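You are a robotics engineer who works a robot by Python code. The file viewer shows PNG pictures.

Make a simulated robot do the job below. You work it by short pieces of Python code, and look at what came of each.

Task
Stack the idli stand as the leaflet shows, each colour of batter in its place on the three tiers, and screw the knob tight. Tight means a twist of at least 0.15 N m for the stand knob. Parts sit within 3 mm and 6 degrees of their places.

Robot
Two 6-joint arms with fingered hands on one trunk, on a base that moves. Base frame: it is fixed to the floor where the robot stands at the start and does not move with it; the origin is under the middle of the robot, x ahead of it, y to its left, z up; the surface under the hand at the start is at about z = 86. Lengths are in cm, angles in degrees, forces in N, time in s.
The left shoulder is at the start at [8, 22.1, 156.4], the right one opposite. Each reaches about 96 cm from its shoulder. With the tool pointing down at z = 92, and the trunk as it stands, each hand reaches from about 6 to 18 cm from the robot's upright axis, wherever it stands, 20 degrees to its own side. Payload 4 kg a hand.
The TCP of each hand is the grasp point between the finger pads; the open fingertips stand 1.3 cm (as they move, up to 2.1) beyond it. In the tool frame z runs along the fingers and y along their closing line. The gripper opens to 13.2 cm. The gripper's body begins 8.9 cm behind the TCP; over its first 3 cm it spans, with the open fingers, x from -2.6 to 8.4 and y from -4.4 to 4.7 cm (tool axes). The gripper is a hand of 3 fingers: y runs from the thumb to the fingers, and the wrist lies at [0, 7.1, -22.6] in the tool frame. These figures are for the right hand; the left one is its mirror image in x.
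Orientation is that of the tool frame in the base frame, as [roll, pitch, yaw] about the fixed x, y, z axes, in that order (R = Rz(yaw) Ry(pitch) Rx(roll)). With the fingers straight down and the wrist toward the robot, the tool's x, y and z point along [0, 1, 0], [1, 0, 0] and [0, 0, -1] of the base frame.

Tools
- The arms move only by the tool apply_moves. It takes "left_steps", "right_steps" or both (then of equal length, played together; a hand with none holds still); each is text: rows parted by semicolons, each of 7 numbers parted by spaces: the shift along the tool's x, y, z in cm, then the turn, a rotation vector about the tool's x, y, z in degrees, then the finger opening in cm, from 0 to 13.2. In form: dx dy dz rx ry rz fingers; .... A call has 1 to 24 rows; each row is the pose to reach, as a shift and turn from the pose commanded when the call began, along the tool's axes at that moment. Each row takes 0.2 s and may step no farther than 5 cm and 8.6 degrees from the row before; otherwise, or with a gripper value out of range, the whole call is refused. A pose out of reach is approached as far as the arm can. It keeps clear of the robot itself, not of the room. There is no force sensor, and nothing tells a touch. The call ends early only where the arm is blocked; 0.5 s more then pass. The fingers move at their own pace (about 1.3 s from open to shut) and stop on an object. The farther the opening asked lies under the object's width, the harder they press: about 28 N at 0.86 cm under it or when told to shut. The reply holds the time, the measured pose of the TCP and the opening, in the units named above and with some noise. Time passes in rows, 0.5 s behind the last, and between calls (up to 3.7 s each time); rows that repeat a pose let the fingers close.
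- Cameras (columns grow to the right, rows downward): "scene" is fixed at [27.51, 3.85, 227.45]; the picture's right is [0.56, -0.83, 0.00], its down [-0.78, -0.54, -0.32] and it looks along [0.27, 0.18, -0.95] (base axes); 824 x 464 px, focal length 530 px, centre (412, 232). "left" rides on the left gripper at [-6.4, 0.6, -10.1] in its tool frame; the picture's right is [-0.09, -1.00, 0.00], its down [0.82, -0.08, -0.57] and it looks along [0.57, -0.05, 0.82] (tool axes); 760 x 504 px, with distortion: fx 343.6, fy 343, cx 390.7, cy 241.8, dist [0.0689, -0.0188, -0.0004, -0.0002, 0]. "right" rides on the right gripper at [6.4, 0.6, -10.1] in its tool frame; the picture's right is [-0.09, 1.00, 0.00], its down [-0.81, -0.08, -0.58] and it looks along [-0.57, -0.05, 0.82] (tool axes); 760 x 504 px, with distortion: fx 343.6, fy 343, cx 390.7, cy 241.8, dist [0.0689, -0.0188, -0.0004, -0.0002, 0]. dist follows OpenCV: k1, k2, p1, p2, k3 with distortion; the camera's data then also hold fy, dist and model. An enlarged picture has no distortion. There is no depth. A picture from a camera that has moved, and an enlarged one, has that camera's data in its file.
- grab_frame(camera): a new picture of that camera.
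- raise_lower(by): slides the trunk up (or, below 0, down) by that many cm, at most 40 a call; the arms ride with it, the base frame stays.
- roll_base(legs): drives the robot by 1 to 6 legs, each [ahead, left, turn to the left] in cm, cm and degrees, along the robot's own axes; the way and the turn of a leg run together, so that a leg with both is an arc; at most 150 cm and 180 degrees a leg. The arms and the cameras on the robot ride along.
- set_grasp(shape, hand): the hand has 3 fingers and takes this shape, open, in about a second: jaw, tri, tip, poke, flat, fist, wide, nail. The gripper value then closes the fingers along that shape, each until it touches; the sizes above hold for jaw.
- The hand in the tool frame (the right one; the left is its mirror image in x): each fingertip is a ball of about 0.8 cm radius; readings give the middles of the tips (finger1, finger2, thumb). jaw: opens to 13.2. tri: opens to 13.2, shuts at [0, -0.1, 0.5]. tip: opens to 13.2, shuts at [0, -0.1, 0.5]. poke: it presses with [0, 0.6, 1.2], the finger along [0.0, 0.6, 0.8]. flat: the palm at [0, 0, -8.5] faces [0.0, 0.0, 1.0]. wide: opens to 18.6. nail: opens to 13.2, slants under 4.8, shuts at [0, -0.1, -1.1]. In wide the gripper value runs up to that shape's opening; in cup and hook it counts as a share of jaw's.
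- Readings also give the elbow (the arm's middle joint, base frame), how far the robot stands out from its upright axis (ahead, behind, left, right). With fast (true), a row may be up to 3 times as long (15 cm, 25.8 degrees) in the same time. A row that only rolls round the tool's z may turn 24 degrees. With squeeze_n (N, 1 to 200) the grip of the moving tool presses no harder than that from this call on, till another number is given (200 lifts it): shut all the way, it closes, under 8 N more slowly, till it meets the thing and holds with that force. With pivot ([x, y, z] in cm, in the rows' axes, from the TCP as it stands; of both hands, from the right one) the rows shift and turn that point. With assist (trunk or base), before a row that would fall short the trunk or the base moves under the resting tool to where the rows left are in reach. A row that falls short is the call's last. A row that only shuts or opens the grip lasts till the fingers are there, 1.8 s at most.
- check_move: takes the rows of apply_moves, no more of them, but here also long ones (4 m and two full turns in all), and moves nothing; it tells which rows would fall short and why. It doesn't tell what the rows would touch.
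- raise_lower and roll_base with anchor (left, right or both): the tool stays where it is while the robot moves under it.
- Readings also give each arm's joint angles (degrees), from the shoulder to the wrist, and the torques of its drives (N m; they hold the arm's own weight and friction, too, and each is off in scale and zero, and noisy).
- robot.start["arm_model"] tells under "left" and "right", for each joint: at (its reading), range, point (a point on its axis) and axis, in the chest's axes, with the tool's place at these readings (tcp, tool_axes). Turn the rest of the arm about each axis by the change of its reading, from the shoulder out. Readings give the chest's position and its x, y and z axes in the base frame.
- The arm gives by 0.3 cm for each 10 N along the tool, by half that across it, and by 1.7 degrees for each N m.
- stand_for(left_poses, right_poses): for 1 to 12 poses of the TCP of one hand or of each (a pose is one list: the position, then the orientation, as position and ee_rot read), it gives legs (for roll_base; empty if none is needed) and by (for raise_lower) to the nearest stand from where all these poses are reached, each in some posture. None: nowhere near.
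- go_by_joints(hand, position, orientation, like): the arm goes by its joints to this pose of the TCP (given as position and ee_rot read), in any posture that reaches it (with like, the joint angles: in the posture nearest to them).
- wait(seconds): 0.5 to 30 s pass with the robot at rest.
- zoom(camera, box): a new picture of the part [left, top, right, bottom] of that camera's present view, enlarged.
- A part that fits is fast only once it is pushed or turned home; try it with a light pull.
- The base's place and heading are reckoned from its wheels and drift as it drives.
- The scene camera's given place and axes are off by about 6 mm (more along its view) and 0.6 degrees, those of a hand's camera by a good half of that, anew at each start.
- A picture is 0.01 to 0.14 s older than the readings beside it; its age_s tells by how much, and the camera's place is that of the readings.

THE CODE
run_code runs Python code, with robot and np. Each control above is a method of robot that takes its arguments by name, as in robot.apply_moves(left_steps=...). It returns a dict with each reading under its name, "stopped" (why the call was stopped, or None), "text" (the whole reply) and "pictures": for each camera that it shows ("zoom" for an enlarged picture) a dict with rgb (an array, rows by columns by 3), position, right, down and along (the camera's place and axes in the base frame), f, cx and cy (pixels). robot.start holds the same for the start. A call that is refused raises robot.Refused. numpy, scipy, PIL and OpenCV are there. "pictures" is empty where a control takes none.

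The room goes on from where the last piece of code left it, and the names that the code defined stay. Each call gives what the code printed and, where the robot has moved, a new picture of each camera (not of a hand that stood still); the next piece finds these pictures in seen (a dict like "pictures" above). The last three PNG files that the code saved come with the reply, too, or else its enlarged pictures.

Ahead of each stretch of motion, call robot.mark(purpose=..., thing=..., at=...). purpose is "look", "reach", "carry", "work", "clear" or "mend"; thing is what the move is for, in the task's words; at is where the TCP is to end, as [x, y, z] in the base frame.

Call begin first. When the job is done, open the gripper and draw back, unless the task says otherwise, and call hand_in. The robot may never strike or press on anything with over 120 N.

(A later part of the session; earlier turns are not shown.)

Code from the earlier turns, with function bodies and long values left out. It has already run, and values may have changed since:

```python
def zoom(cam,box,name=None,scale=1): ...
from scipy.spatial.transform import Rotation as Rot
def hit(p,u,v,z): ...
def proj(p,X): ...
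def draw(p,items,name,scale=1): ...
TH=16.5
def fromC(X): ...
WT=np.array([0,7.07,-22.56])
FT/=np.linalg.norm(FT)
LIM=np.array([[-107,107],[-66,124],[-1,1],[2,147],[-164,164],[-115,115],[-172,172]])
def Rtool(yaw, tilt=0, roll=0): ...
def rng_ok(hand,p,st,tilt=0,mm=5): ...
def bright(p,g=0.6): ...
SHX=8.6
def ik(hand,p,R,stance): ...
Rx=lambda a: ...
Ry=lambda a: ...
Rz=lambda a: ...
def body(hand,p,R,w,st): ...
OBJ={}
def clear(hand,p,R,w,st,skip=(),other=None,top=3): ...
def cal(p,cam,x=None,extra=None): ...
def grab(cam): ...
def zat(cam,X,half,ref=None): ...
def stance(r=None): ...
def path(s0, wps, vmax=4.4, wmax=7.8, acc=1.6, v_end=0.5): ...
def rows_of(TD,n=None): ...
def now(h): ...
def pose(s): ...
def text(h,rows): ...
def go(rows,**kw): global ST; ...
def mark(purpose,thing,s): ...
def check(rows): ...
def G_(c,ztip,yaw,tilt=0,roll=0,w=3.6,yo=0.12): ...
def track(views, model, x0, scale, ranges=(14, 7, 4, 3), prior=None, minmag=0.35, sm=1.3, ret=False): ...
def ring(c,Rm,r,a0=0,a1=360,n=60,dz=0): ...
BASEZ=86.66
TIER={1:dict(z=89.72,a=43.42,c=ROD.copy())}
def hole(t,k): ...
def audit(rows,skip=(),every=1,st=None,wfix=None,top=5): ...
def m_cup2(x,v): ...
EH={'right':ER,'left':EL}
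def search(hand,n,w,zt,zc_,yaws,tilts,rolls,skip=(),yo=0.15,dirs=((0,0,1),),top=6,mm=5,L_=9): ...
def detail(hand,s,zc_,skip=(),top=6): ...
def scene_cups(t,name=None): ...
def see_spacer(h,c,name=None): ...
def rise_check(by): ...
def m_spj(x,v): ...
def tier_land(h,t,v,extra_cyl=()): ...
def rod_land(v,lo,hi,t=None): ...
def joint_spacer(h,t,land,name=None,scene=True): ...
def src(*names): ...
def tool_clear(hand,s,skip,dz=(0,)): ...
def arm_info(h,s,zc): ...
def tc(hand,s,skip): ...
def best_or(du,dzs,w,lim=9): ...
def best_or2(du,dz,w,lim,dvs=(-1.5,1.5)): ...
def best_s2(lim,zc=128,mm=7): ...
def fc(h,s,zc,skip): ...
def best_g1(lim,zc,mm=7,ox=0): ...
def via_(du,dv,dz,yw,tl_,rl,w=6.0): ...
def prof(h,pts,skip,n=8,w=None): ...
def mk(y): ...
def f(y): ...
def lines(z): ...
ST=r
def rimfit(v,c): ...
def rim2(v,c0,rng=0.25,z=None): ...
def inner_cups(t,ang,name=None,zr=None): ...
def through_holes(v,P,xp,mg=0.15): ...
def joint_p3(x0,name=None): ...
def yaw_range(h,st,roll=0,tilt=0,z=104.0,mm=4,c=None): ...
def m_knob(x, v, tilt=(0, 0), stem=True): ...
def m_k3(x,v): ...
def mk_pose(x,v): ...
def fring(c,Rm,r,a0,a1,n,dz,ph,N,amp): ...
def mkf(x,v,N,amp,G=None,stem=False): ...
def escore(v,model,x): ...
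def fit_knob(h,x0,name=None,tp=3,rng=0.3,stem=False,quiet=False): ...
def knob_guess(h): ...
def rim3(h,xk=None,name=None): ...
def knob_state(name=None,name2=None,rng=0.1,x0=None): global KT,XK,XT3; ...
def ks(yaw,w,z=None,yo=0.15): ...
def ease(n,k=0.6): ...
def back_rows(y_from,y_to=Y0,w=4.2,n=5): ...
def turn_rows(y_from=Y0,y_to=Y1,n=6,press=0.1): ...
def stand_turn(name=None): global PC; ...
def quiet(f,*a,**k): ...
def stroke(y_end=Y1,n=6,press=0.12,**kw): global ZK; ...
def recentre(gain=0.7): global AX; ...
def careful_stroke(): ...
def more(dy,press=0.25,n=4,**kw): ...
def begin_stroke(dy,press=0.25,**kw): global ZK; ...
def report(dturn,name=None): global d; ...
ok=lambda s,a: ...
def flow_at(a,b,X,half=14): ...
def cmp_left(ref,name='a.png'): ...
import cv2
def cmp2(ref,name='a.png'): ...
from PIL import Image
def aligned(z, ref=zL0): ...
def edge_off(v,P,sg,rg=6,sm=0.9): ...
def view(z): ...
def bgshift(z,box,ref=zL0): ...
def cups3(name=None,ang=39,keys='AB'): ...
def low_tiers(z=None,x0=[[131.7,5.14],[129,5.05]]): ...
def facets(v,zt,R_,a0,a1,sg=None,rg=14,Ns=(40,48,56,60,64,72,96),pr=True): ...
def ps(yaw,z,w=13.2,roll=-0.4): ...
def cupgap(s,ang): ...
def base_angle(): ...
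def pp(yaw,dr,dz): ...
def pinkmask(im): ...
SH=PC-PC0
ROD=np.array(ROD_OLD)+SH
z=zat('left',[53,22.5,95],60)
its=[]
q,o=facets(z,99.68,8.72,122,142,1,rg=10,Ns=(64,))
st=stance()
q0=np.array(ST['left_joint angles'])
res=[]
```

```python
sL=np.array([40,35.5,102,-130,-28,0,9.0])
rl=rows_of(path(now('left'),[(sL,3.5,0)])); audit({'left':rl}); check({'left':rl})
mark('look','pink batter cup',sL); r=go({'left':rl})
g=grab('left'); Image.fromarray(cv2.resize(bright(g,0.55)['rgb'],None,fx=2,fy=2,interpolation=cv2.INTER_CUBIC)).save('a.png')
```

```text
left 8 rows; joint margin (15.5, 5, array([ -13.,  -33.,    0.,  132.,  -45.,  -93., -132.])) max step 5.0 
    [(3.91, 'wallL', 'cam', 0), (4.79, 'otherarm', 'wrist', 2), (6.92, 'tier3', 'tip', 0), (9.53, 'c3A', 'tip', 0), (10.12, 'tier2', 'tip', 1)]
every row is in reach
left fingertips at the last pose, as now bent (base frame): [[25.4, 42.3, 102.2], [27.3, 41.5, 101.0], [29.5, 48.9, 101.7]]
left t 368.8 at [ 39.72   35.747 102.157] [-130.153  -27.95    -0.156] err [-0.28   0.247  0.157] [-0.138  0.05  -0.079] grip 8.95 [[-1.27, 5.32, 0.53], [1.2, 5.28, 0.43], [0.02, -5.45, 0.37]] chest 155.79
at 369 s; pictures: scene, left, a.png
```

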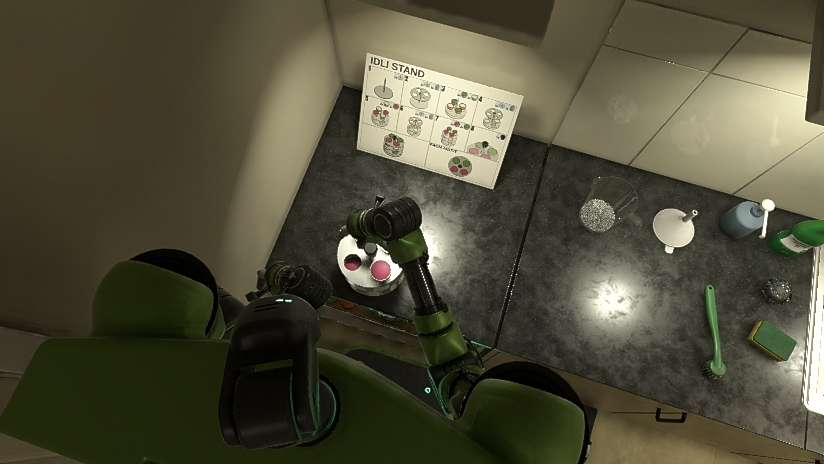

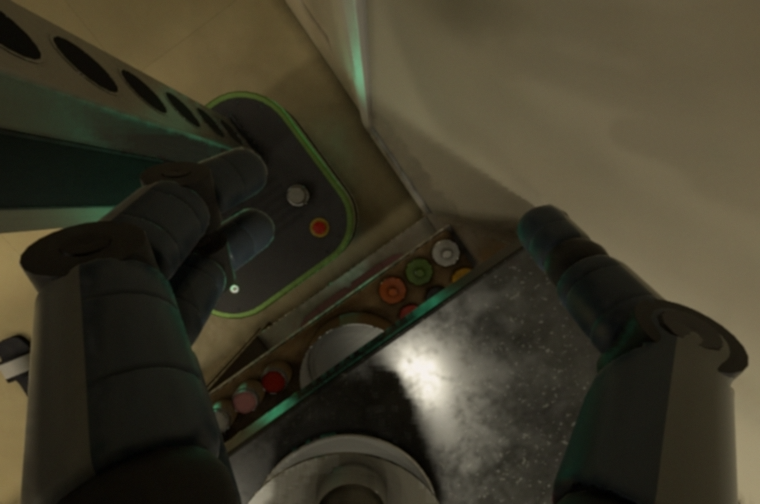

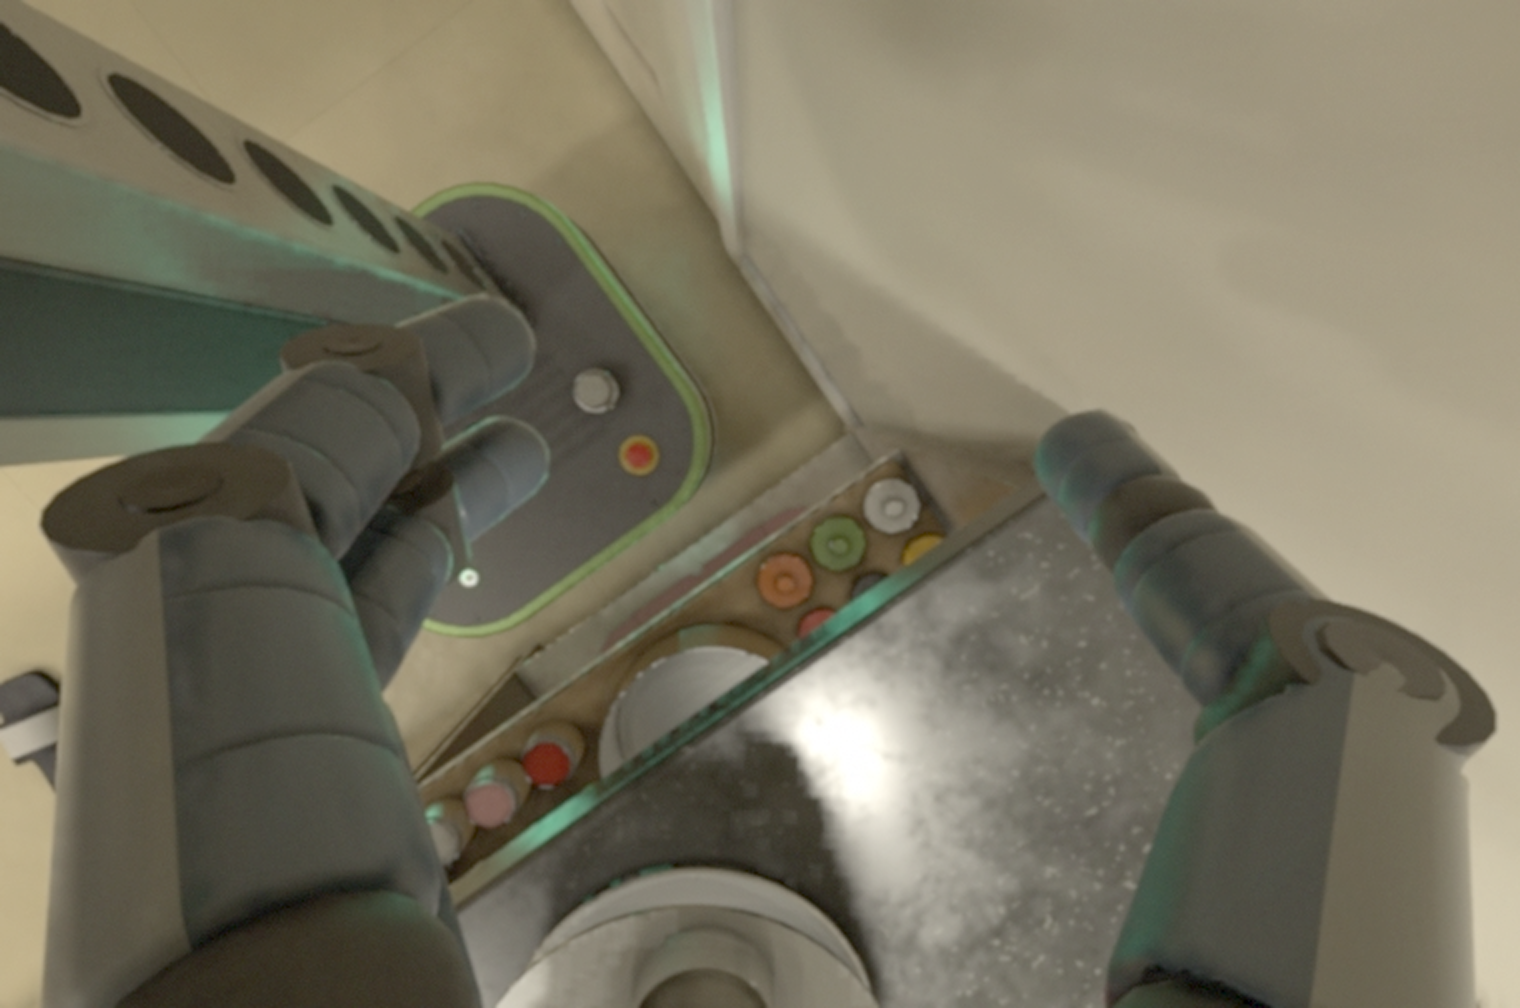

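```python
zc1=cal(zoom('left',[238,160,364,244]),'left'); Image.fromarray(cv2.resize(bright(zc1,0.55)['rgb'],None,fx=1.6,fy=1.6,interpolation=cv2.INTER_CUBIC)).save('a.png')
zc2=cal(zoom('left',[150,80,480,330]),'left'); Image.fromarray(cv2.resize(bright(zc2,0.5)['rgb'],None,fx=1.6,fy=1.6,interpolation=cv2.INTER_CUBIC)).save('b.png')
gL=g; print(zc1['f'],zc1['position'])
```

```text
2070.4 [ 38.755  35.682 114.308]
at 369 s; pictures: a.png, b.png
```

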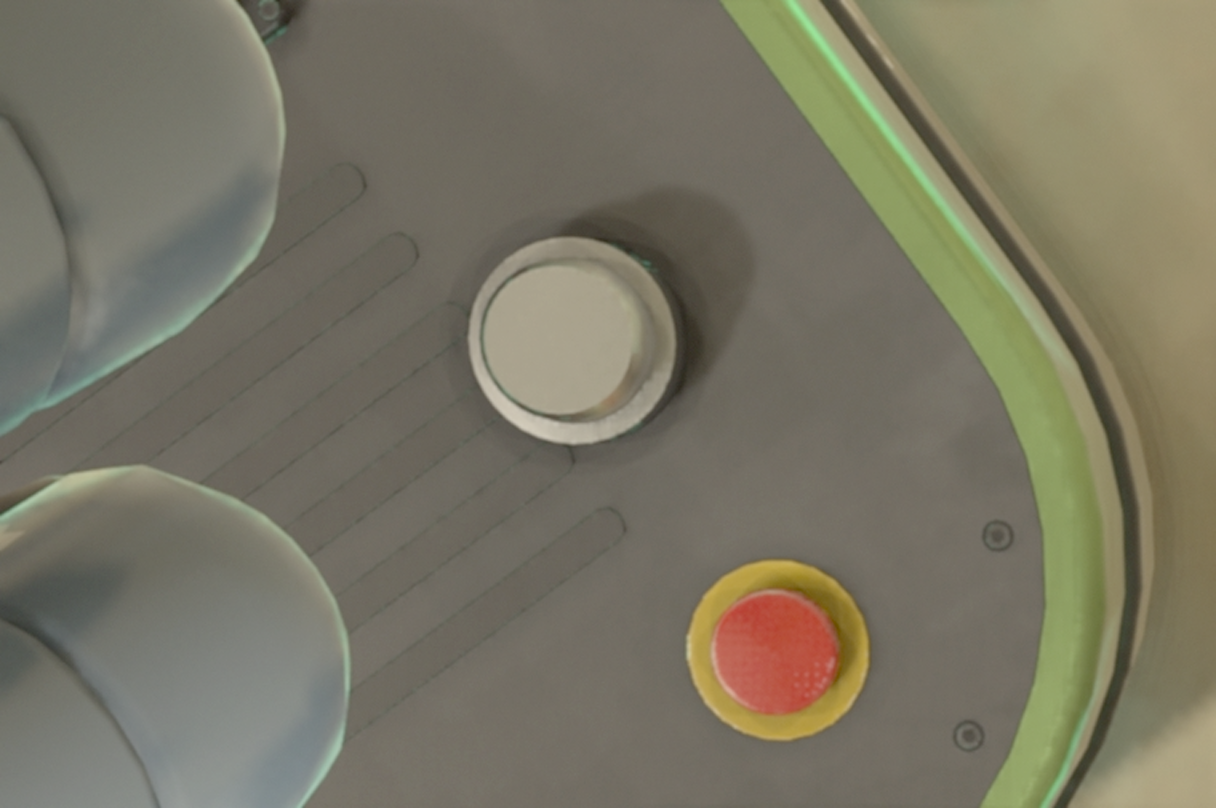

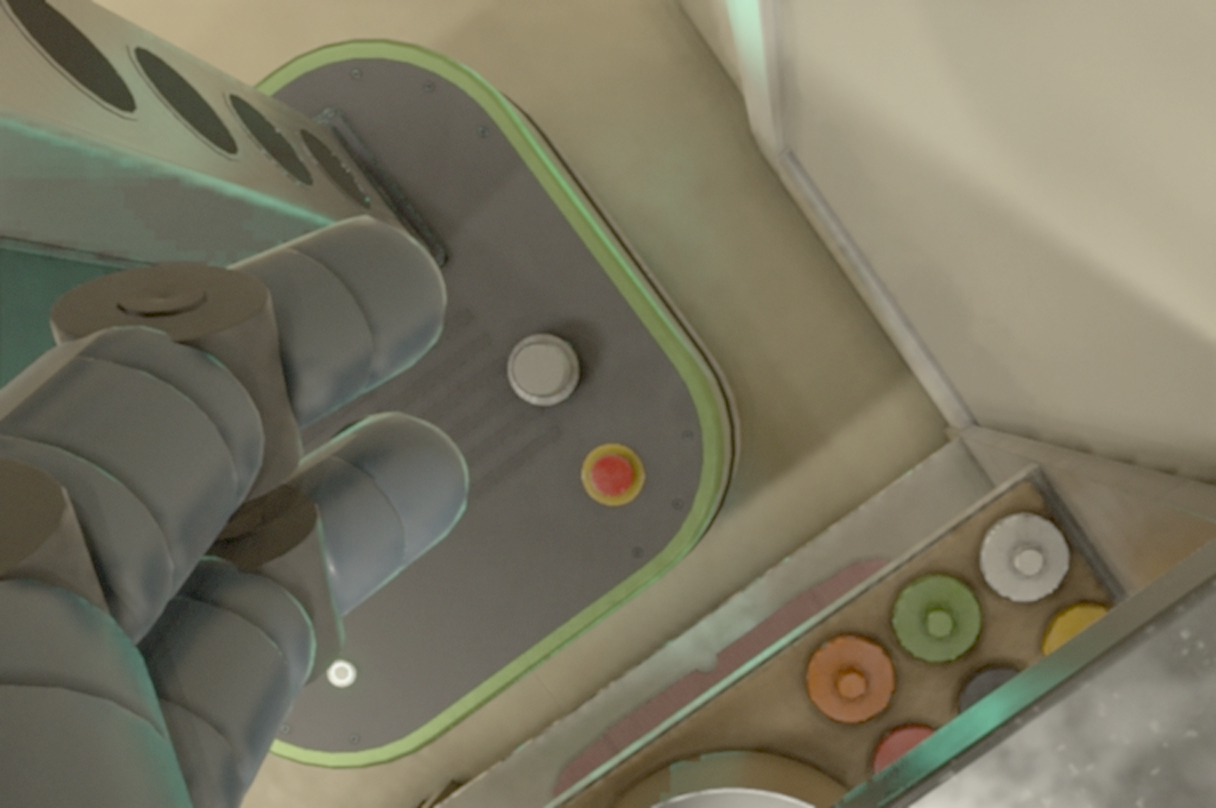

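```python
X0=hit(zc1,577/1.6,340/1.6,30.5); print(X0)
m=lambda x,v:[(ring(x[:3],np.eye(3),2.646,n=100),0,1)]
x,info=track([zc1],m,X0,[.1,.1,1],ranges=(6,4,2),minmag=0.5,sm=1.0); print('shoulder',x,info['rms'],info['n']); CUPX=x.copy()
X1=hit(zc1,560/1.6,339/1.6,x[2]+1.4)
m2=lambda y,v:[(ring([x[0],x[1],y[0]],np.eye(3),y[1],n=100),0,1)]
y,info=track([zc1],m2,[x[2]+1.4,1.9],[.1,.1],ranges=(6,4,2),minmag=0.3,sm=1.0); print('foot',y,info['rms'],X1)
draw(bright(zc1,0.55),[(proj(zc1,m(x,0)[0][0])[::2],(255,0,0)),(proj(zc1,m2(y,0)[0][0])[::2],(0,0,255))],'a.png',1.6)
zd_=x[2]-1.7
print('button',hit(zc1,779/1.6,650/1.6,zd_+0.3))
for nm,(a,b) in dict(colA=(445,262),colB=(332,112),frontL=(700,530),frontR=(400,760),sideL=(650,300),backL=(420,45),led=(342,672)).items(): print(nm,hit(zc2,a/1.6,b/1.6,zd_).round(1))
print('shelf edge',hit(zc2,1030/1.6,468/1.6,50).round(1))
print(stance(), LIM, SHX, WT)
```

```text
[27.169 20.792 30.5  ]
shoulder [26.616 20.064 27.053] 0.07037226348135801 100
foot [28.626  1.865] 0.13109677499717762 [26.618 20.094 28.453]
button [36.104 19.335 25.653]
colA [15.6 18.6 25.4]
colB [ 2.  18.5 25.4]
frontL [43.6 22.2 25.4]
frontR [44.7 -8.5 25.4]
sideL [26.9 29.7 25.4]
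backL [ 1.9 26.9 25.4]
led [36.3 -7.7 25.4]
shelf edge [50.4 43.5 50. ]
(np.float64(21.01177284677084), np.float64(6.114114967491508), 0.3000000000000007, 155.79) [[-107  107]
 [ -66  124]
 [  -1    1]
 [   2  147]
 [-164  164]
 [-115  115]
 [-172  172]] 8.6 [  0.     7.07 -22.56]
at 369 s; pictures: a.png
```

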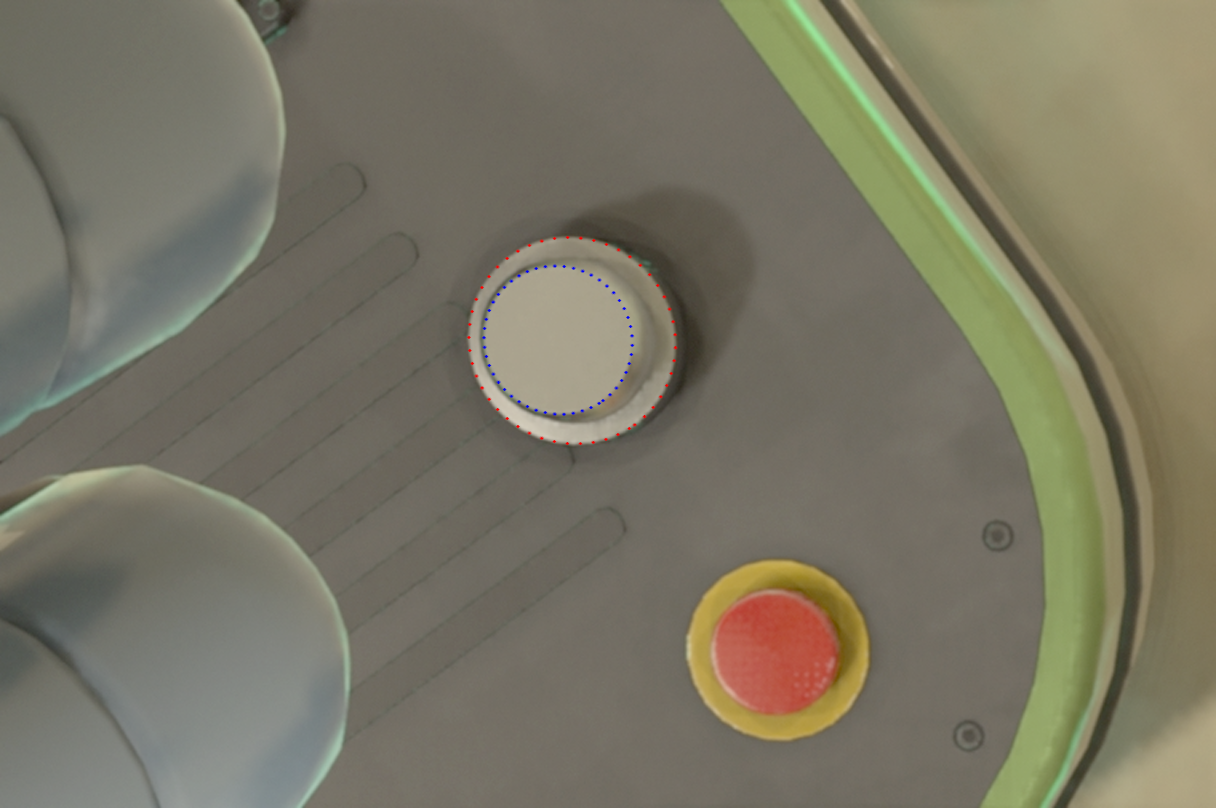

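```python
DECK=25.35; CUP=np.array([CUPX[0],CUPX[1],28.55])
def own(P):
    def box(lo,hi):
        q=np.maximum(np.array(lo)-P[:,:3],P[:,:3]-np.array(hi)); return np.where((q<0).all(1),q.max(1),np.linalg.norm(np.maximum(q,0),axis=1))-P[:,3]
    return dict(column=box([1,-6.5,0],[15,18.2,170]),deck=box([-8,-17,0],[46,30,DECK]),button=box([33.8,17,25],[38.4,21.7,28.2]))
res=[]
for drop in (38,40,45,50):
    st=(21.01,6.11,0.3,155.8-drop)
    for yaw in range(-60,130,10):
        for tilt in (-20,-15,-10,0,10,15,20):
            for roll in (-5,0,5):
                s=G_(CUP,CUP[2]-0.6,yaw,tilt,roll,6.5); p,R=pose(s); o,Lc=clear('left',p,R,6.5,st); P,lab,_=body('left',p,R,6.5,st); ow=own(P)
                az=o['q'][0]; r=np.hypot(*(o['W']-o['S'])[:2])
                if o['margin']>6 and Lc[0][0]>2 and ow['column'].min()>2.5: res.append((abs(tilt)+2*abs(roll),drop,yaw,tilt,roll,round(o['margin']),Lc[0],round(ow['column'].min(),1),round(r,1),o['q'].round(),o['E'].round()))
res.sort(key=lambda r:(r[0],-r[6][0]))
print(len(res))
for r_ in res[:40]: print(r_)
```

```text
570
(0, 38, -60, 0, 0, 19, (6.75, 'wallL', 'fore'), np.float64(4.0), np.float64(14.2), array([-88., -12.,   0.,  51.,  18., -76.,  17.]), array([29., 32., 80.]))
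(0, 38, -50, 0, 0, 21, (6.26, 'wallL', 'fore'), np.float64(4.8), np.float64(13.6), array([-84., -13.,   0.,  51.,  21., -74.,  21.]), array([29., 33., 80.]))
(0, 38, -40, 0, 0, 22, (5.74, 'wallL', 'fore'), np.float64(5.7), np.float64(12.9), array([-79., -14.,   0.,  52.,  25., -73.,  24.]), array([28., 33., 80.]))
(0, 38, -30, 0, 0, 22, (5.19, 'wallL', 'fore'), np.float64(6.7), np.float64(12.1), array([-75., -15.,   0.,  53.,  29., -71.,  27.]), array([28., 34., 80.]))
(0, 38, -20, 0, 0, 23, (4.65, 'wallL', 'fore'), np.float64(6.1), np.float64(11.2), array([-71., -16.,   0.,  54.,  32., -69.,  31.]), array([27., 35., 80.]))
(0, 40, -60, 0, 0, 19, (4.37, 'wallL', 'fore'), np.float64(4.0), np.float64(14.2), array([-88., -16.,   0.,  59.,  17., -80.,  19.]), array([29., 35., 78.]))
(0, 38, -10, 0, 0, 24, (4.12, 'wallL', 'fore'), np.float64(5.6), np.float64(10.2), array([-67., -17.,   0.,  54.,  36., -66.,  34.]), array([27., 35., 81.]))
(0, 40, -50, 0, 0, 23, (3.92, 'wallL', 'fore'), np.float64(4.8), np.float64(13.6), array([-84., -17.,   0.,  60.,  21., -79.,  23.]), array([29., 35., 78.]))
(0, 38, 0, 0, 0, 25, (3.62, 'wallL', 'fore'), np.float64(5.3), np.float64(9.1), array([-64., -18.,   0.,  55.,  40., -63.,  37.]), array([26., 36., 81.]))
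(0, 40, -40, 0, 0, 28, (3.44, 'wallL', 'fore'), np.float64(5.7), np.float64(12.9), array([-79., -17.,   0.,  60.,  24., -77.,  26.]), array([28., 36., 79.]))
(0, 38, 10, 0, 0, 25, (3.14, 'wallL', 'fore'), np.float64(5.3), np.float64(8.0), array([-61., -20.,   0.,  56.,  44., -60.,  40.]), array([25., 36., 81.]))
(0, 40, -30, 0, 0, 32, (2.96, 'wallL', 'fore'), np.float64(6.7), np.float64(12.1), array([-75., -18.,   0.,  61.,  28., -75.,  30.]), array([27., 36., 79.]))
(0, 38, 20, 0, 0, 26, (2.67, 'wallL', 'fore'), np.float64(5.3), np.float64(6.9), array([-58., -21.,   0.,  56.,  48., -57.,  43.]), array([24., 37., 81.]))
(0, 40, -20, 0, 0, 33, (2.49, 'wallL', 'fore'), np.float64(6.1), np.float64(11.2), array([-71., -20.,   0.,  62.,  31., -72.,  33.]), array([27., 37., 79.]))
(0, 38, 30, 0, 0, 27, (2.15, 'wallL', 'fore'), np.float64(5.6), np.float64(5.7), array([-57., -22.,   0.,  57.,  54., -52.,  46.]), array([24., 37., 81.]))
(0, 40, -10, 0, 0, 34, (2.03, 'wallL', 'fore'), np.float64(5.6), np.float64(10.2), array([-67., -21.,   0.,  62.,  35., -70.,  36.]), array([26., 37., 79.]))
(10, 38, -60, 0, 5, 15, (9.34, 'wallL', 'fore'), np.float64(4.5), np.float64(16.0), array([-85.,  -8.,   0.,  45.,  17., -80.,  15.]), array([29., 30., 80.]))
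(10, 38, -50, 10, 0, 11, (8.95, 'wallL', 'fore'), np.float64(3.4), np.float64(16.2), array([-96.,  -9.,   0.,  47.,  22., -75.,  36.]), array([30., 30., 80.]))
(10, 38, -50, 0, 5, 16, (8.73, 'wallL', 'fore'), np.float64(5.4), np.float64(15.3), array([-80.,  -9.,   0.,  46.,  20., -79.,  17.]), array([29., 30., 80.]))
(10, 38, -40, 10, 0, 16, (8.55, 'wallL', 'fore'), np.float64(4.5), np.float64(15.7), array([-91.,  -9.,   0.,  48.,  25., -74.,  39.]), array([30., 31., 80.]))
(10, 38, -40, 0, 5, 17, (8.07, 'wallL', 'fore'), np.float64(6.4), np.float64(14.5), array([-74., -10.,   0.,  47.,  24., -77.,  20.]), array([29., 31., 80.]))
(10, 38, -30, 10, 0, 18, (8.07, 'wallL', 'fore'), np.float64(5.8), np.float64(15.2), array([-86., -10.,   0.,  48.,  28., -72.,  42.]), array([29., 31., 80.]))
(10, 38, 60, 0, 5, 24, (7.59, 'wallL', 'fore'), np.float64(6.5), np.float64(1.7), array([-16., -25.,   0.,  54.,  54., -58.,  35.]), array([18., 32., 82.]))
(10, 38, -20, 10, 0, 18, (7.52, 'wallL', 'fore'), np.float64(5.5), np.float64(14.5), array([-81., -11.,   0.,  49.,  32., -70.,  45.]), array([29., 32., 80.]))
(10, 38, -30, 0, 5, 18, (7.4, 'wallL', 'fore'), np.float64(7.2), np.float64(13.6), array([-69., -12.,   0.,  48.,  27., -76.,  23.]), array([28., 32., 80.]))
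(10, 40, 60, 0, 5, 34, (6.95, 'wallL', 'fore'), np.float64(6.9), np.float64(1.7), array([-16., -28.,   0.,  63.,  52., -60.,  39.]), array([16., 32., 81.]))
(10, 38, -10, 10, 0, 19, (6.93, 'wallL', 'fore'), np.float64(5.2), np.float64(13.7), array([-77., -12.,   0.,  50.,  35., -68.,  48.]), array([29., 32., 80.]))
(10, 38, -20, 0, 5, 19, (6.76, 'wallL', 'fore'), np.float64(6.5), np.float64(12.5), array([-64., -13.,   0.,  49.,  30., -74.,  25.]), array([27., 32., 80.]))
(10, 40, -60, 0, 5, 22, (6.65, 'wallL', 'fore'), np.float64(4.5), np.float64(16.0), array([-85., -12.,   0.,  55.,  17., -85.,  16.]), array([29., 33., 78.]))
(10, 40, -50, 10, 0, 11, (6.38, 'wallL', 'fore'), np.float64(3.4), np.float64(16.2), array([-96., -13.,   0.,  56.,  21., -80.,  38.]), array([30., 33., 78.]))
(10, 38, -60, -10, 0, 20, (6.34, 'wallL', 'fore'), np.float64(5.8), np.float64(12.9), array([-72., -13.,   0.,  51.,  15., -76.,  -1.]), array([28., 33., 80.]))
(10, 38, 0, 10, 0, 20, (6.33, 'wallL', 'fore'), np.float64(5.2), np.float64(12.9), array([-72., -13.,   0.,  51.,  38., -66.,  50.]), array([28., 33., 80.]))
(10, 38, -10, 0, 5, 20, (6.19, 'wallL', 'fore'), np.float64(6.0), np.float64(11.4), array([-59., -14.,   0.,  50.,  34., -72.,  28.]), array([27., 33., 80.]))
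(10, 38, 50, 0, 5, 24, (6.15, 'wallL', 'fore'), np.float64(7.1), np.float64(3.2), array([-26., -23.,   0.,  54.,  53., -59.,  36.]), array([19., 33., 82.]))
(10, 40, -50, 0, 5, 26, (6.12, 'wallL', 'fore'), np.float64(5.4), np.float64(15.3), array([-80., -13.,   0.,  56.,  20., -83.,  19.]), array([29., 33., 78.]))
(10, 40, -40, 10, 0, 16, (5.99, 'wallL', 'fore'), np.float64(4.5), np.float64(15.7), array([-91., -13.,   0.,  57.,  25., -78.,  41.]), array([30., 33., 78.]))
(10, 38, -50, -10, 0, 21, (5.75, 'wallL', 'fore'), np.float64(6.3), np.float64(11.9), array([-67., -14.,   0.,  51.,  19., -75.,   2.]), array([27., 33., 80.]))
(10, 38, 10, 10, 0, 21, (5.74, 'wallL', 'fore'), np.float64(5.3), np.float64(11.9), array([-67., -14.,   0.,  51.,  41., -64.,  53.]), array([27., 33., 80.]))
(10, 45, 60, 0, 5, 30, (5.72, 'wallL', 'fore'), np.float64(7.7), np.float64(1.7), array([-16., -36.,   0.,  79.,  48., -66.,  46.]), array([11., 33., 78.]))
(10, 38, 0, 0, 5, 21, (5.71, 'wallL', 'fore'), np.float64(5.8), np.float64(10.2), array([-54., -16.,   0.,  51.,  37., -70.,  30.]), array([26., 33., 80.]))
at 369 s; pictures: none, as the robot has not moved
```

```python
for yaw,tilt,roll,zt in ((-30,0,0,28.0),(-20,-10,5,28.0),(0,0,5,28.0),(-30,0,0,31),(-30,0,0,40)):
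    s=G_(CUP,zt,yaw,tilt,roll,6.5); r=robot.check_move(left_steps=text('left',[s])); print(yaw,tilt,roll,zt,r['text'][:900]); 
    R=Rz(TH)@Rtool(yaw,tilt,roll); e=Rot.from_matrix(R).as_euler('xyz',degrees=True)
    r=robot.stand_for(left_poses=[[*map(float,fromC(s[:3])),*map(float,e)]]); print('   stand_for',r['text'][:300])
```

```text
-30 0 0 28.0 left hand would fall short: row 1 (row 1: the arm is stretched; short by 37.4 cm and 50.0 degrees; the last pose is in reach with the trunk moved by -40.0 cm; with assist the robot looks for a place from which the rows are in reach)
left fingertips at the last pose, as now bent (base frame): [[24.3, 24.3, 28.0], [24.9, 26.7, 28.0], [14.2, 28.0, 28.1]]
   stand_for legs: []
by: -50.0
-20 -10 5 28.0 left hand would fall short: row 1 (row 1: the arm is stretched; short by 38.6 cm and 55.0 degrees; the last pose is in reach with the trunk moved by -40.0 cm; with assist the robot looks for a place from which the rows are in reach)
left fingertips at the last pose, as now bent (base frame): [[24.7, 25.1, 27.8], [24.8, 27.5, 27.4], [14.1, 27.2, 28.6]]
   stand_for legs: []
by: -50.0
0 0 5 28.0 left hand would fall short: row 1 (row 1: the arm is stretched; short by 38.9 cm and 66.0 degrees; the last pose is in reach with the trunk moved by -40.0 cm; with assist the robot looks for a place from which the rows are in reach)
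left fingertips at the last pose, as now bent (base frame): [[24.9, 27.0, 27.5], [24.2, 29.3, 27.6], [14.3, 25.2, 28.6]]
   stand_for legs: []
by: -50.0
-30 0 0 31 left hand would fall short: row 1 (row 1: the arm is stretched; short by 34.3 cm and 48.0 degrees; the last pose is in reach with the trunk moved by -40.0 cm; with assist the robot looks for a place from which the rows are in reach)
left fingertips at the last pose, as now bent (base frame): [[24.3, 24.3, 31.0], [24.9, 26.7, 31.0], [14.2, 28.0, 31.1]]
   stand_for legs: []
by: -50.0
-30 0 0 40 left hand would fall short: row 1 (row 1: the arm is stretched; short by 24.8 cm and 39.0 degrees; the last pose is in reach with the trunk moved by -30.0 cm; with assist the robot looks for a place from which the rows are in reach)
left fingertips at the last pose, as now bent (base frame): [[24.3, 24.3, 40.0], [24.9, 26.7, 40.0], [14.2, 28.0, 40.1]]
   stand_for legs: []
by: -40.0
at 369 s; pictures: scene
```

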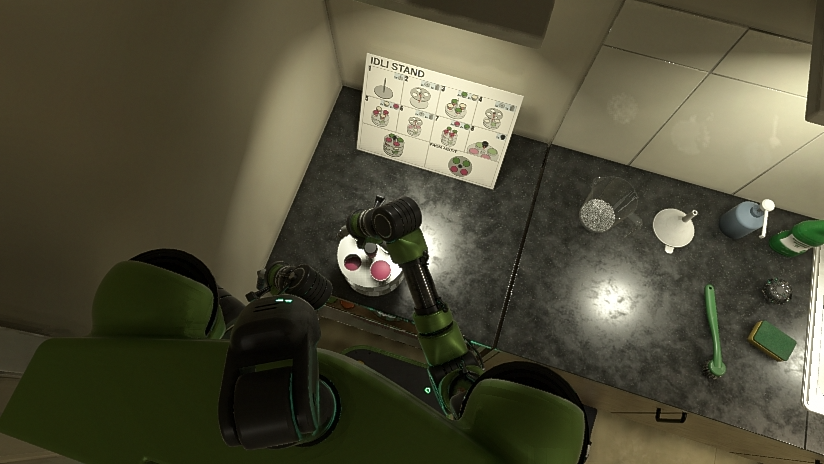

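```python
print(FT, EH)
def fk(hand,q,st):
    x,y,h,zc=st; Rb=Rz(h); s=1 if hand=='left' else -1
    S=np.array([x,y,zc-0.3])+Rb@np.array([SHX,s*22.1,0.0]); A=Rb@Rz(s*q[0]); ph=np.radians(q[1]-84.2); rel=np.radians(q[3]-12.11)
    W=S+A@(37.69*np.array([np.cos(ph),0,np.sin(ph)])+34.41*np.array([np.cos(ph+rel),0,np.sin(ph+rel)]))
    G=A@Ry(-(q[1]+q[3]-90))@Rx(-s*q[4])@Ry(-q[5]); q7=np.radians(s*q[6]); xt=G@[0,np.cos(q7),-np.sin(q7)]; f=G[:,0]; ex=np.array([1.,0,0]); ft=np.array(FT)/np.linalg.norm(FT)
    R=np.stack([xt,f,np.cross(xt,f)],1)@np.stack([ex,ft,np.cross(ex,ft)],1).T
    return W-R@WT,R
st=stance()
for h in ('left','right'):
    p,R=pose(now(h)); q=ik(h,p,R,st)['q']; p2,R2=fk(h,q,st); print(q.round(1),ST[h+'_joint angles'],(p2-p).round(3),np.abs(R2-R).max().round(4))
def state(p,R,w):
    M=np.array([[0,1,0],[1,0,0],[0,0,-1.]]); e=Rot.from_matrix(M.T@R).as_euler('ZYX',degrees=True); s=np.r_[p,-e[0],e[1],e[2],w]
    assert np.abs(Rtool(*s[3:6])-R).max()<1e-3; return s
print(state(*pose(now('left')),9))
def torso(P,zc):
    def box(lo,hi):
        q=np.maximum(np.array(lo)-P[:,:3],P[:,:3]-np.array(hi)); return np.where((q<0).all(1),q.max(1),np.linalg.norm(np.maximum(q,0),axis=1))-P[:,3]
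    return min(box([10,-6,zc-30],[33,18,zc+10]).min(),box([15,-3,zc+12],[45,15,zc+40]).min())
def frame(zt,spin):
    zt=zt/np.linalg.norm(zt); a=np.cross([0,0,1.],zt); a/=np.linalg.norm(a); b=np.cross(zt,a); x=a*np.cos(np.radians(spin))+b*np.sin(np.radians(spin)); return np.stack([x,np.cross(zt,x),zt],1)
sD=G_(hole(3,'D')+[0,0,0],106,42.7,0,0,5); qD=ik('right',*pose(sD),st); print('place',qD['q'].round(),qD['margin'])
qLift=np.array([-20,-30,0,100,10,-80,20.])
res=[]
for c in [(u,v_,z_) for u in (54,60) for v_ in (-6,2) for z_ in (120,128,136)]:
  for azm in (-115,-100,-85,-70):
    for el in (0,15,30,45):
      mdir=np.array([np.cos(np.radians(el))*np.cos(np.radians(azm)),np.cos(np.radians(el))*np.sin(np.radians(azm)),np.sin(np.radians(el))]); c=np.array(c,float)
      Ls=[];Rs=[]
      for sp in range(0,360,15):
        RL=frame(mdir,sp); pL=c-mdir*2.0; o=ik('left',pL,RL,st)
        if o['margin']>14: Ls.append((sp,pL,RL,o))
        RR=frame(-mdir,sp); pR=c+mdir*0.0; o=ik('right',pR,RR,st)
        if o['margin']>14: Rs.append((sp,pR,RR,o))
      best=None
      for a in Ls:
        for b in Rs:
          if abs(a[2][:,1]@b[2][:,1])<0.1:
            cost=np.linalg.norm(a[3]['q']-qLift)+1.5*np.linalg.norm(b[3]['q']-qD['q'])
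            if best is None or cost<best[0]: best=(cost,a,b)
      if best:
        cost,a,b=best; _,La=clear('left',a[1],a[2],4,st); _,Lb=clear('right',b[1],b[2],6.5,st)
        if min(La[0][0],Lb[0][0])>4: res.append((round(cost),c,azm,el,a[0],b[0],a[3]['q'].round(),b[3]['q'].round(),La[0],Lb[0]))
res.sort(key=lambda r:r[0])
for r_ in res[:14]: print(r_)
```

```text
[ 0.    -0.638  0.77 ] {'right': array([-0.58, -0.3 , -0.05,  0.  ,  0.  ,  0.  ,  0.  ]), 'left': array([-0.14, -0.05,  0.01,  0.  ,  0.  ,  0.  ,  0.  ])}
[ -19.8  -36.9    0.   131.   -47.2  -99.4 -126.7] [-18.2, -36.4, 0.0, 130.5, -47.5, -97.9, -128.0] [-0.  0.  0.] 0.0
[-40.1   7.1   0.  111.1  29.5 -90.4 137.1] [-39.7, 6.3, 0.0, 111.4, 30.0, -89.9, 136.5] [-0. -0.  0.] 0.0
[  40.    35.5  102.  -130.   -28.     0.     9. ]
place [ -53.   24.    0.   83.   12. -146.   17.] -30.605730160173152
(352, array([ 60.,   2., 120.]), -70, 15, 315, 315, array([ -3., -18.,   0., 114.,  77., -97., -41.]), array([   6.,   -5.,    0.,  123.,   51., -100., -124.]), (7.46, 'knob', 'bar'), (16.98, 'c3B', 'tip'))
(357, array([ 60.,   2., 128.]), -70, 15, 330, 300, array([ -3., -18.,   0., 129.,  71., -94., -38.]), array([   7.,   -1.,    0.,  131.,   59., -100., -125.]), (10.54, 'wallL', 'fore'), (23.67, 'knob', 'tip'))
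(362, array([ 54.,   2., 120.]), -70, 15, 315, 315, array([ -3., -27.,   0., 120.,  77., -95., -43.]), array([   7.,  -14.,    0.,  131.,   51., -101., -125.]), (9.58, 'knob', 'bar'), (16.98, 'c3C', 'tip'))
(371, array([ 60.,   2., 120.]), -70, 0, 330, 300, array([ -5., -18.,   0., 127.,  57., -99., -36.]), array([  10.,   -8.,    0.,  114.,   70.,  -89., -139.]), (10.32, 'wallL', 'fore'), (17.04, 'knob', 'tip'))
(382, array([ 60.,   2., 136.]), -70, 15, 270, 180, array([  -3.,  -11.,    0.,  127.,  108., -100.,   20.]), array([  7.,   7.,   0., 118., 125., -95., 132.]), (10.77, 'wallL', 'fore'), (27.1, 'table', 'fore'))
(384, array([ 60.,   2., 120.]), -115, 0, 75, 15, array([  -2.,   -5.,    0.,  108.,   77.,  -77., -153.]), array([  9., -23.,   0., 131.,  52., -98., -53.]), (6.86, 'knob', 'cam'), (16.05, 'knob', 'tip'))
(385, array([ 60.,   2., 136.]), -70, 30, 270, 180, array([ -8., -12.,   0., 117., 117., -98.,   1.]), array([   6.,   12.,    0.,  123.,  115., -100.,  140.]), (10.45, 'wallL', 'fore'), (27.06, 'table', 'fore'))
(386, array([ 60.,  -6., 136.]), -70, 0, 270, 180, array([-17.,  -5.,   0., 133.,  92., -92.,  38.]), array([ 17.,   5.,   0., 109., 141., -99., 132.]), (11.19, 'wallL', 'fore'), (25.05, 'jug', 'wrist'))
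(390, array([ 60.,  -6., 120.]), -85, 15, 330, 300, array([-16.,  -8.,   0., 107.,  71., -93., -50.]), array([  24.,  -12.,    0.,  127.,   58.,  -94., -139.]), (8.83, 'knob', 'flange'), (22.65, 'tier3', 'tip'))
(390, array([ 60.,   2., 120.]), -70, 30, 330, 300, array([ -5., -19.,   0., 105.,  85., -84., -67.]), array([   2.,   -5.,    0.,  130.,   43.,  -96., -137.]), (4.37, 'knob', 'flange'), (17.8, 'c3B', 'tip'))
(392, array([ 54.,  -6., 120.]), -85, 0, 240, 210, array([ -18.,  -13.,    0.,  106.,  110., -101.,   32.]), array([  30.,  -18.,    0.,  106.,  124., -101.,  132.]), (5.75, 'knob', 'wrist'), (21.45, 'c3C', 'tip'))
(396, array([ 54.,   2., 120.]), -70, 0, 225, 225, array([ -4., -26.,   0., 114., 117., -97.,  38.]), array([ 11., -16.,   0., 106., 117., -90., 143.]), (9.74, 'knob', 'wrist'), (17.14, 'c3C', 'tip'))
(396, array([ 60.,   2., 128.]), -70, 0, 240, 210, array([ -3., -15.,   0., 122., 112., -97.,  44.]), array([  8.,  -5.,   0., 108., 124., -87., 140.]), (10.71, 'wallL', 'fore'), (22.36, 'knob', 'tip'))
(398, array([ 60.,  -6., 128.]), -70, 0, 240, 210, array([-18., -13.,   0., 120., 107., -82.,  39.]), array([ 20.,  -2.,   0., 105., 127., -97., 147.]), (9.54, 'wallL', 'fore'), (21.64, 'jug', 'wrist'))
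at 369 s; pictures: none, as the robot has not moved
```

```python
TIER[3]['a']=42.7
for k in 'ABC': OBJ['c3'+k]=[(hole(3,k),2.65,98.18,101.38)]
for h in ('right','left'):
    print(h,rng_ok(h,hole(3,'D')+[0,0,1.5],st),'|',rng_ok(h,hole(3,'D')+[0,0,10],st))
for yaw in list(range(-180,-55,10))+[170,160,150]:
    s=G_(hole(3,'D'),101.38-0.5,yaw,0,0,6.1); o,Lc=clear('right',*pose(s),6.1,st,skip=('tier3','tier2'),top=3); print(yaw,o['q'].round(),round(o['margin']),Lc)
```

```text
right -180..-140 -115..-30 140..175 | -180..-140 -110..-50 155..175
left -180..-110 80..155 175..175 | -180..-125 100..150
-180 [ -62.    7.    0.   98.  -34.  -85. -121.] 30 [(-0.09, 'c3A', 'tip'), (1.29, 'knob', 'finger'), (1.95, 'hub3', 'tip')]
-170 [ -61.    5.    0.  100.  -30.  -80. -130.] 35 [(0.1, 'c3A', 'tip'), (2.08, 'knob', 'tip'), (2.64, 'hub3', 'tip')]
-160 [ -60.    4.    0.  102.  -25.  -75. -140.] 32 [(0.52, 'c3A', 'tip'), (2.34, 'c3C', 'tip'), (2.76, 'knob', 'tip')]
-150 [ -58.    3.    0.  103.  -19.  -71. -151.] 21 [(1.1, 'c3A', 'tip'), (1.65, 'c3C', 'tip'), (3.4, 'knob', 'tip')]
-140 [ -57.    2.    0.  104.  -12.  -68. -162.] 10 [(1.01, 'c3C', 'tip'), (1.76, 'c3A', 'tip'), (3.25, 'knob', 'tip')]
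-130 [ -55.    2.    0.  104.   -4.  -67. -175.] -3 [(0.48, 'c3C', 'tip'), (2.46, 'c3A', 'tip'), (2.62, 'knob', 'tip')]
-120 [-53.   2.   0. 104.   5. -67. 173.] -1 [(0.1, 'c3C', 'tip'), (1.94, 'knob', 'tip'), (2.47, 'hub3', 'tip')]
-110 [-51.   2.   0. 104.  12. -68. 161.] 11 [(-0.04, 'c3C', 'tip'), (1.25, 'knob', 'tip'), (1.79, 'hub3', 'tip')]
-100 [-50.   3.   0. 103.  20. -71. 150.] 22 [(0.08, 'c3C', 'tip'), (0.54, 'knob', 'tip'), (1.1, 'hub3', 'tip')]
-90 [-48.   4.   0. 102.  26. -75. 139.] 33 [(-0.25, 'knob', 'finger'), (0.24, 'c3C', 'tip'), (0.41, 'hub3', 'tip')]
-80 [-47.   5.   0. 100.  31. -80. 129.] 35 [(-1.04, 'knob', 'finger'), (-0.22, 'hub3', 'tip'), (-0.01, 'c3C', 'tip')]
-70 [-46.   7.   0.  98.  35. -86. 120.] 29 [(-1.68, 'knob', 'finger'), (-0.66, 'hub3', 'tip'), (-0.21, 'rod', 'finger')]
-60 [-46.   9.   0.  96.  38. -91. 111.] 24 [(-1.88, 'knob', 'finger'), (-0.68, 'hub3', 'tip'), (-0.34, 'rod', 'finger')]
170 [ -62.    8.    0.   96.  -38.  -91. -112.] 24 [(-0.02, 'c3A', 'tip'), (0.46, 'knob', 'finger'), (1.23, 'hub3', 'tip')]
160 [ -63.   10.    0.   94.  -40.  -96. -104.] 19 [(-0.38, 'knob', 'finger'), (0.31, 'c3A', 'tip'), (0.51, 'hub3', 'tip')]
150 [ -63.   12.    0.   92.  -41. -102.  -96.] 13 [(-1.19, 'knob', 'finger'), (-0.14, 'hub3', 'tip'), (0.46, 'rod', 'tip')]
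at 369 s; pictures: none, as the robot has not moved
```

```python
sD=G_(hole(3,'D'),106,-148,0,0,5); qD=ik('right',*pose(sD),st); print('place',qD['q'].round(),qD['margin'])
qLift=np.array([-30,-25,0,80,20,-75,20.])
res=[]
for c in [(u,v_,z_) for u in (52,58,64) for v_ in (-4,2,8) for z_ in (120,126,132)]:
  for azm in (-130,-110,-90,-70,-50):
    for el in (0,15,30,45,60):
      mdir=np.array([np.cos(np.radians(el))*np.cos(np.radians(azm)),np.cos(np.radians(el))*np.sin(np.radians(azm)),np.sin(np.radians(el))]); c=np.array(c,float)
      Ls=[];Rs=[]
      for sp in range(0,360,15):
        RL=frame(mdir,sp); pL=c-mdir*2.0; o=ik('left',pL,RL,st)
        if o['margin']>14: Ls.append((sp,pL,RL,o))
        RR=frame(-mdir,sp); pR=c+mdir*0.0; o=ik('right',pR,RR,st)
        if o['margin']>14 and ik('right',pR+mdir*6,RR,st)['margin']>8: Rs.append((sp,pR,RR,o))
      best=None
      for a in Ls:
        for b in Rs:
          if abs(a[2][:,1]@b[2][:,1])<0.1:
            cost=np.linalg.norm(a[3]['q']-qLift)+1.3*np.linalg.norm(b[3]['q']-qD['q'])
            if best is None or cost<best[0]: best=(cost,a,b)
      if best:
        cost,a,b=best; _,La=clear('left',a[1],a[2],4,st); _,Lb=clear('right',b[1],b[2],6.5,st)
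        if min(La[0][0],Lb[0][0])>5: res.append((round(cost),c,azm,el,a[0],b[0],a[3]['q'].round(),b[3]['q'].round(),La[0],Lb[0]))
res.sort(key=lambda r:r[0])
for r_ in res[:16]: print(r_)
```

```text
place [ -58.    4.    0.  110.  -17.  -78. -156.] 16.33025041421027
(225, array([ 64.,   2., 120.]), -70, 15, 315, 315, array([ -2., -12.,   0., 109.,  77., -97., -40.]), array([   5.,    1.,    0.,  116.,   50., -100., -124.]), (7.32, 'knob', 'band'), (17.14, 'c3B', 'tip'))
(225, array([ 64.,   8., 120.]), -50, 15, 330, 300, array([  4., -27.,   0., 122.,  68., -76., -49.]), array([  -5.,   10.,    0.,  103.,   60.,  -97., -143.]), (7.36, 'knob', 'palm'), (14.36, 'knob', 'tip'))
(225, array([ 64.,   8., 126.]), -70, 30, 330, 300, array([  7., -13.,   0., 111.,  85., -97., -57.]), array([  -8.,    7.,    0.,  128.,   38.,  -99., -124.]), (8.73, 'wallL', 'wrist'), (20.48, 'knob', 'tip'))
(227, array([ 64.,   8., 120.]), -50, 0, 330, 300, array([  2., -25.,   0., 132.,  54., -87., -31.]), array([  -3.,   10.,    0.,   94.,   72.,  -95., -143.]), (10.01, 'knob', 'finger'), (14.12, 'knob', 'tip'))
(232, array([ 58.,   8., 120.]), -50, 15, 330, 300, array([  5., -36.,   0., 127.,  70., -76., -54.]), array([  -6.,    1.,    0.,  114.,   60.,  -98., -141.]), (10.07, 'knob', 'palm'), (13.11, 'knob', 'tip'))
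(232, array([ 64.,  -4., 120.]), -70, 0, 330, 300, array([-15., -10.,   0., 120.,  54., -91., -30.]), array([  18.,    0.,    0.,  105.,   72.,  -96., -142.]), (10.18, 'wallL', 'fore'), (20.66, 'c3B', 'tip'))
(232, array([ 64.,  -4., 120.]), -70, 15, 330, 300, array([-14., -12.,   0., 111.,  68., -80., -46.]), array([  16.,    1.,    0.,  114.,   60.,  -99., -142.]), (8.59, 'knob', 'flange'), (20.97, 'c3B', 'tip'))
(232, array([ 64.,   2., 126.]), -70, 15, 330, 300, array([ -3., -12.,   0., 121.,  71., -94., -40.]), array([   6.,    3.,    0.,  123.,   58.,  -97., -129.]), (10.75, 'wallL', 'fore'), (22.82, 'knob', 'tip'))
(233, array([ 64.,   2., 120.]), -70, 0, 330, 300, array([  -4.,  -12.,    0.,  122.,   58., -100.,  -36.]), array([   9.,   -2.,    0.,  107.,   70.,  -88., -139.]), (10.44, 'knob', 'palm'), (17.55, 'c3B', 'tip'))
(233, array([ 64.,   8., 132.]), -70, 30, 345, 285, array([  7., -14.,   0., 123.,  81., -90., -58.]), array([  -7.,   12.,    0.,  132.,   46.,  -99., -130.]), (8.98, 'wallL', 'wrist'), (26.62, 'knob', 'tip'))
(236, array([ 58.,   2., 120.]), -70, 15, 330, 300, array([ -3., -23.,   0., 119.,  70., -89., -52.]), array([   8.,  -10.,    0.,  125.,   57.,  -93., -138.]), (8.41, 'knob', 'band'), (17.14, 'knob', 'tip'))
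(236, array([ 64.,   8., 126.]), -70, 15, 345, 285, array([  9., -14.,   0., 124.,  68., -97., -56.]), array([  -2.,    1.,    0.,  122.,   59.,  -83., -139.]), (8.22, 'wallL', 'wrist'), (20.99, 'knob', 'tip'))
(237, array([ 64.,   8., 120.]), -70, 15, 345, 285, array([  9., -16.,   0., 115.,  67., -93., -65.]), array([  -2.,   -2.,    0.,  115.,   61.,  -78., -148.]), (6.87, 'knob', 'palm'), (15.75, 'knob', 'tip'))
(238, array([ 58.,  -4., 120.]), -70, 0, 330, 300, array([-19., -19.,   0., 128.,  53., -87., -29.]), array([  21.,   -8.,    0.,  114.,   73., -100., -142.]), (8.08, 'wallL', 'fore'), (20.53, 'c3B', 'tip'))
(238, array([ 64.,  -4., 126.]), -70, 0, 330, 300, array([-15.,  -7.,   0., 128.,  55., -97., -21.]), array([  18.,    3.,    0.,  113.,   74.,  -99., -132.]), (10.73, 'wallL', 'fore'), (25.58, 'c3B', 'tip'))
(238, array([ 64.,   2., 126.]), -70, 30, 345, 285, array([ -5., -16.,   0., 114.,  79., -76., -66.]), array([   3.,    4.,    0.,  129.,   52.,  -96., -143.]), (9.77, 'knob', 'flange'), (23.63, 'knob', 'tip'))
at 369 s; pictures: none, as the robot has not moved
```

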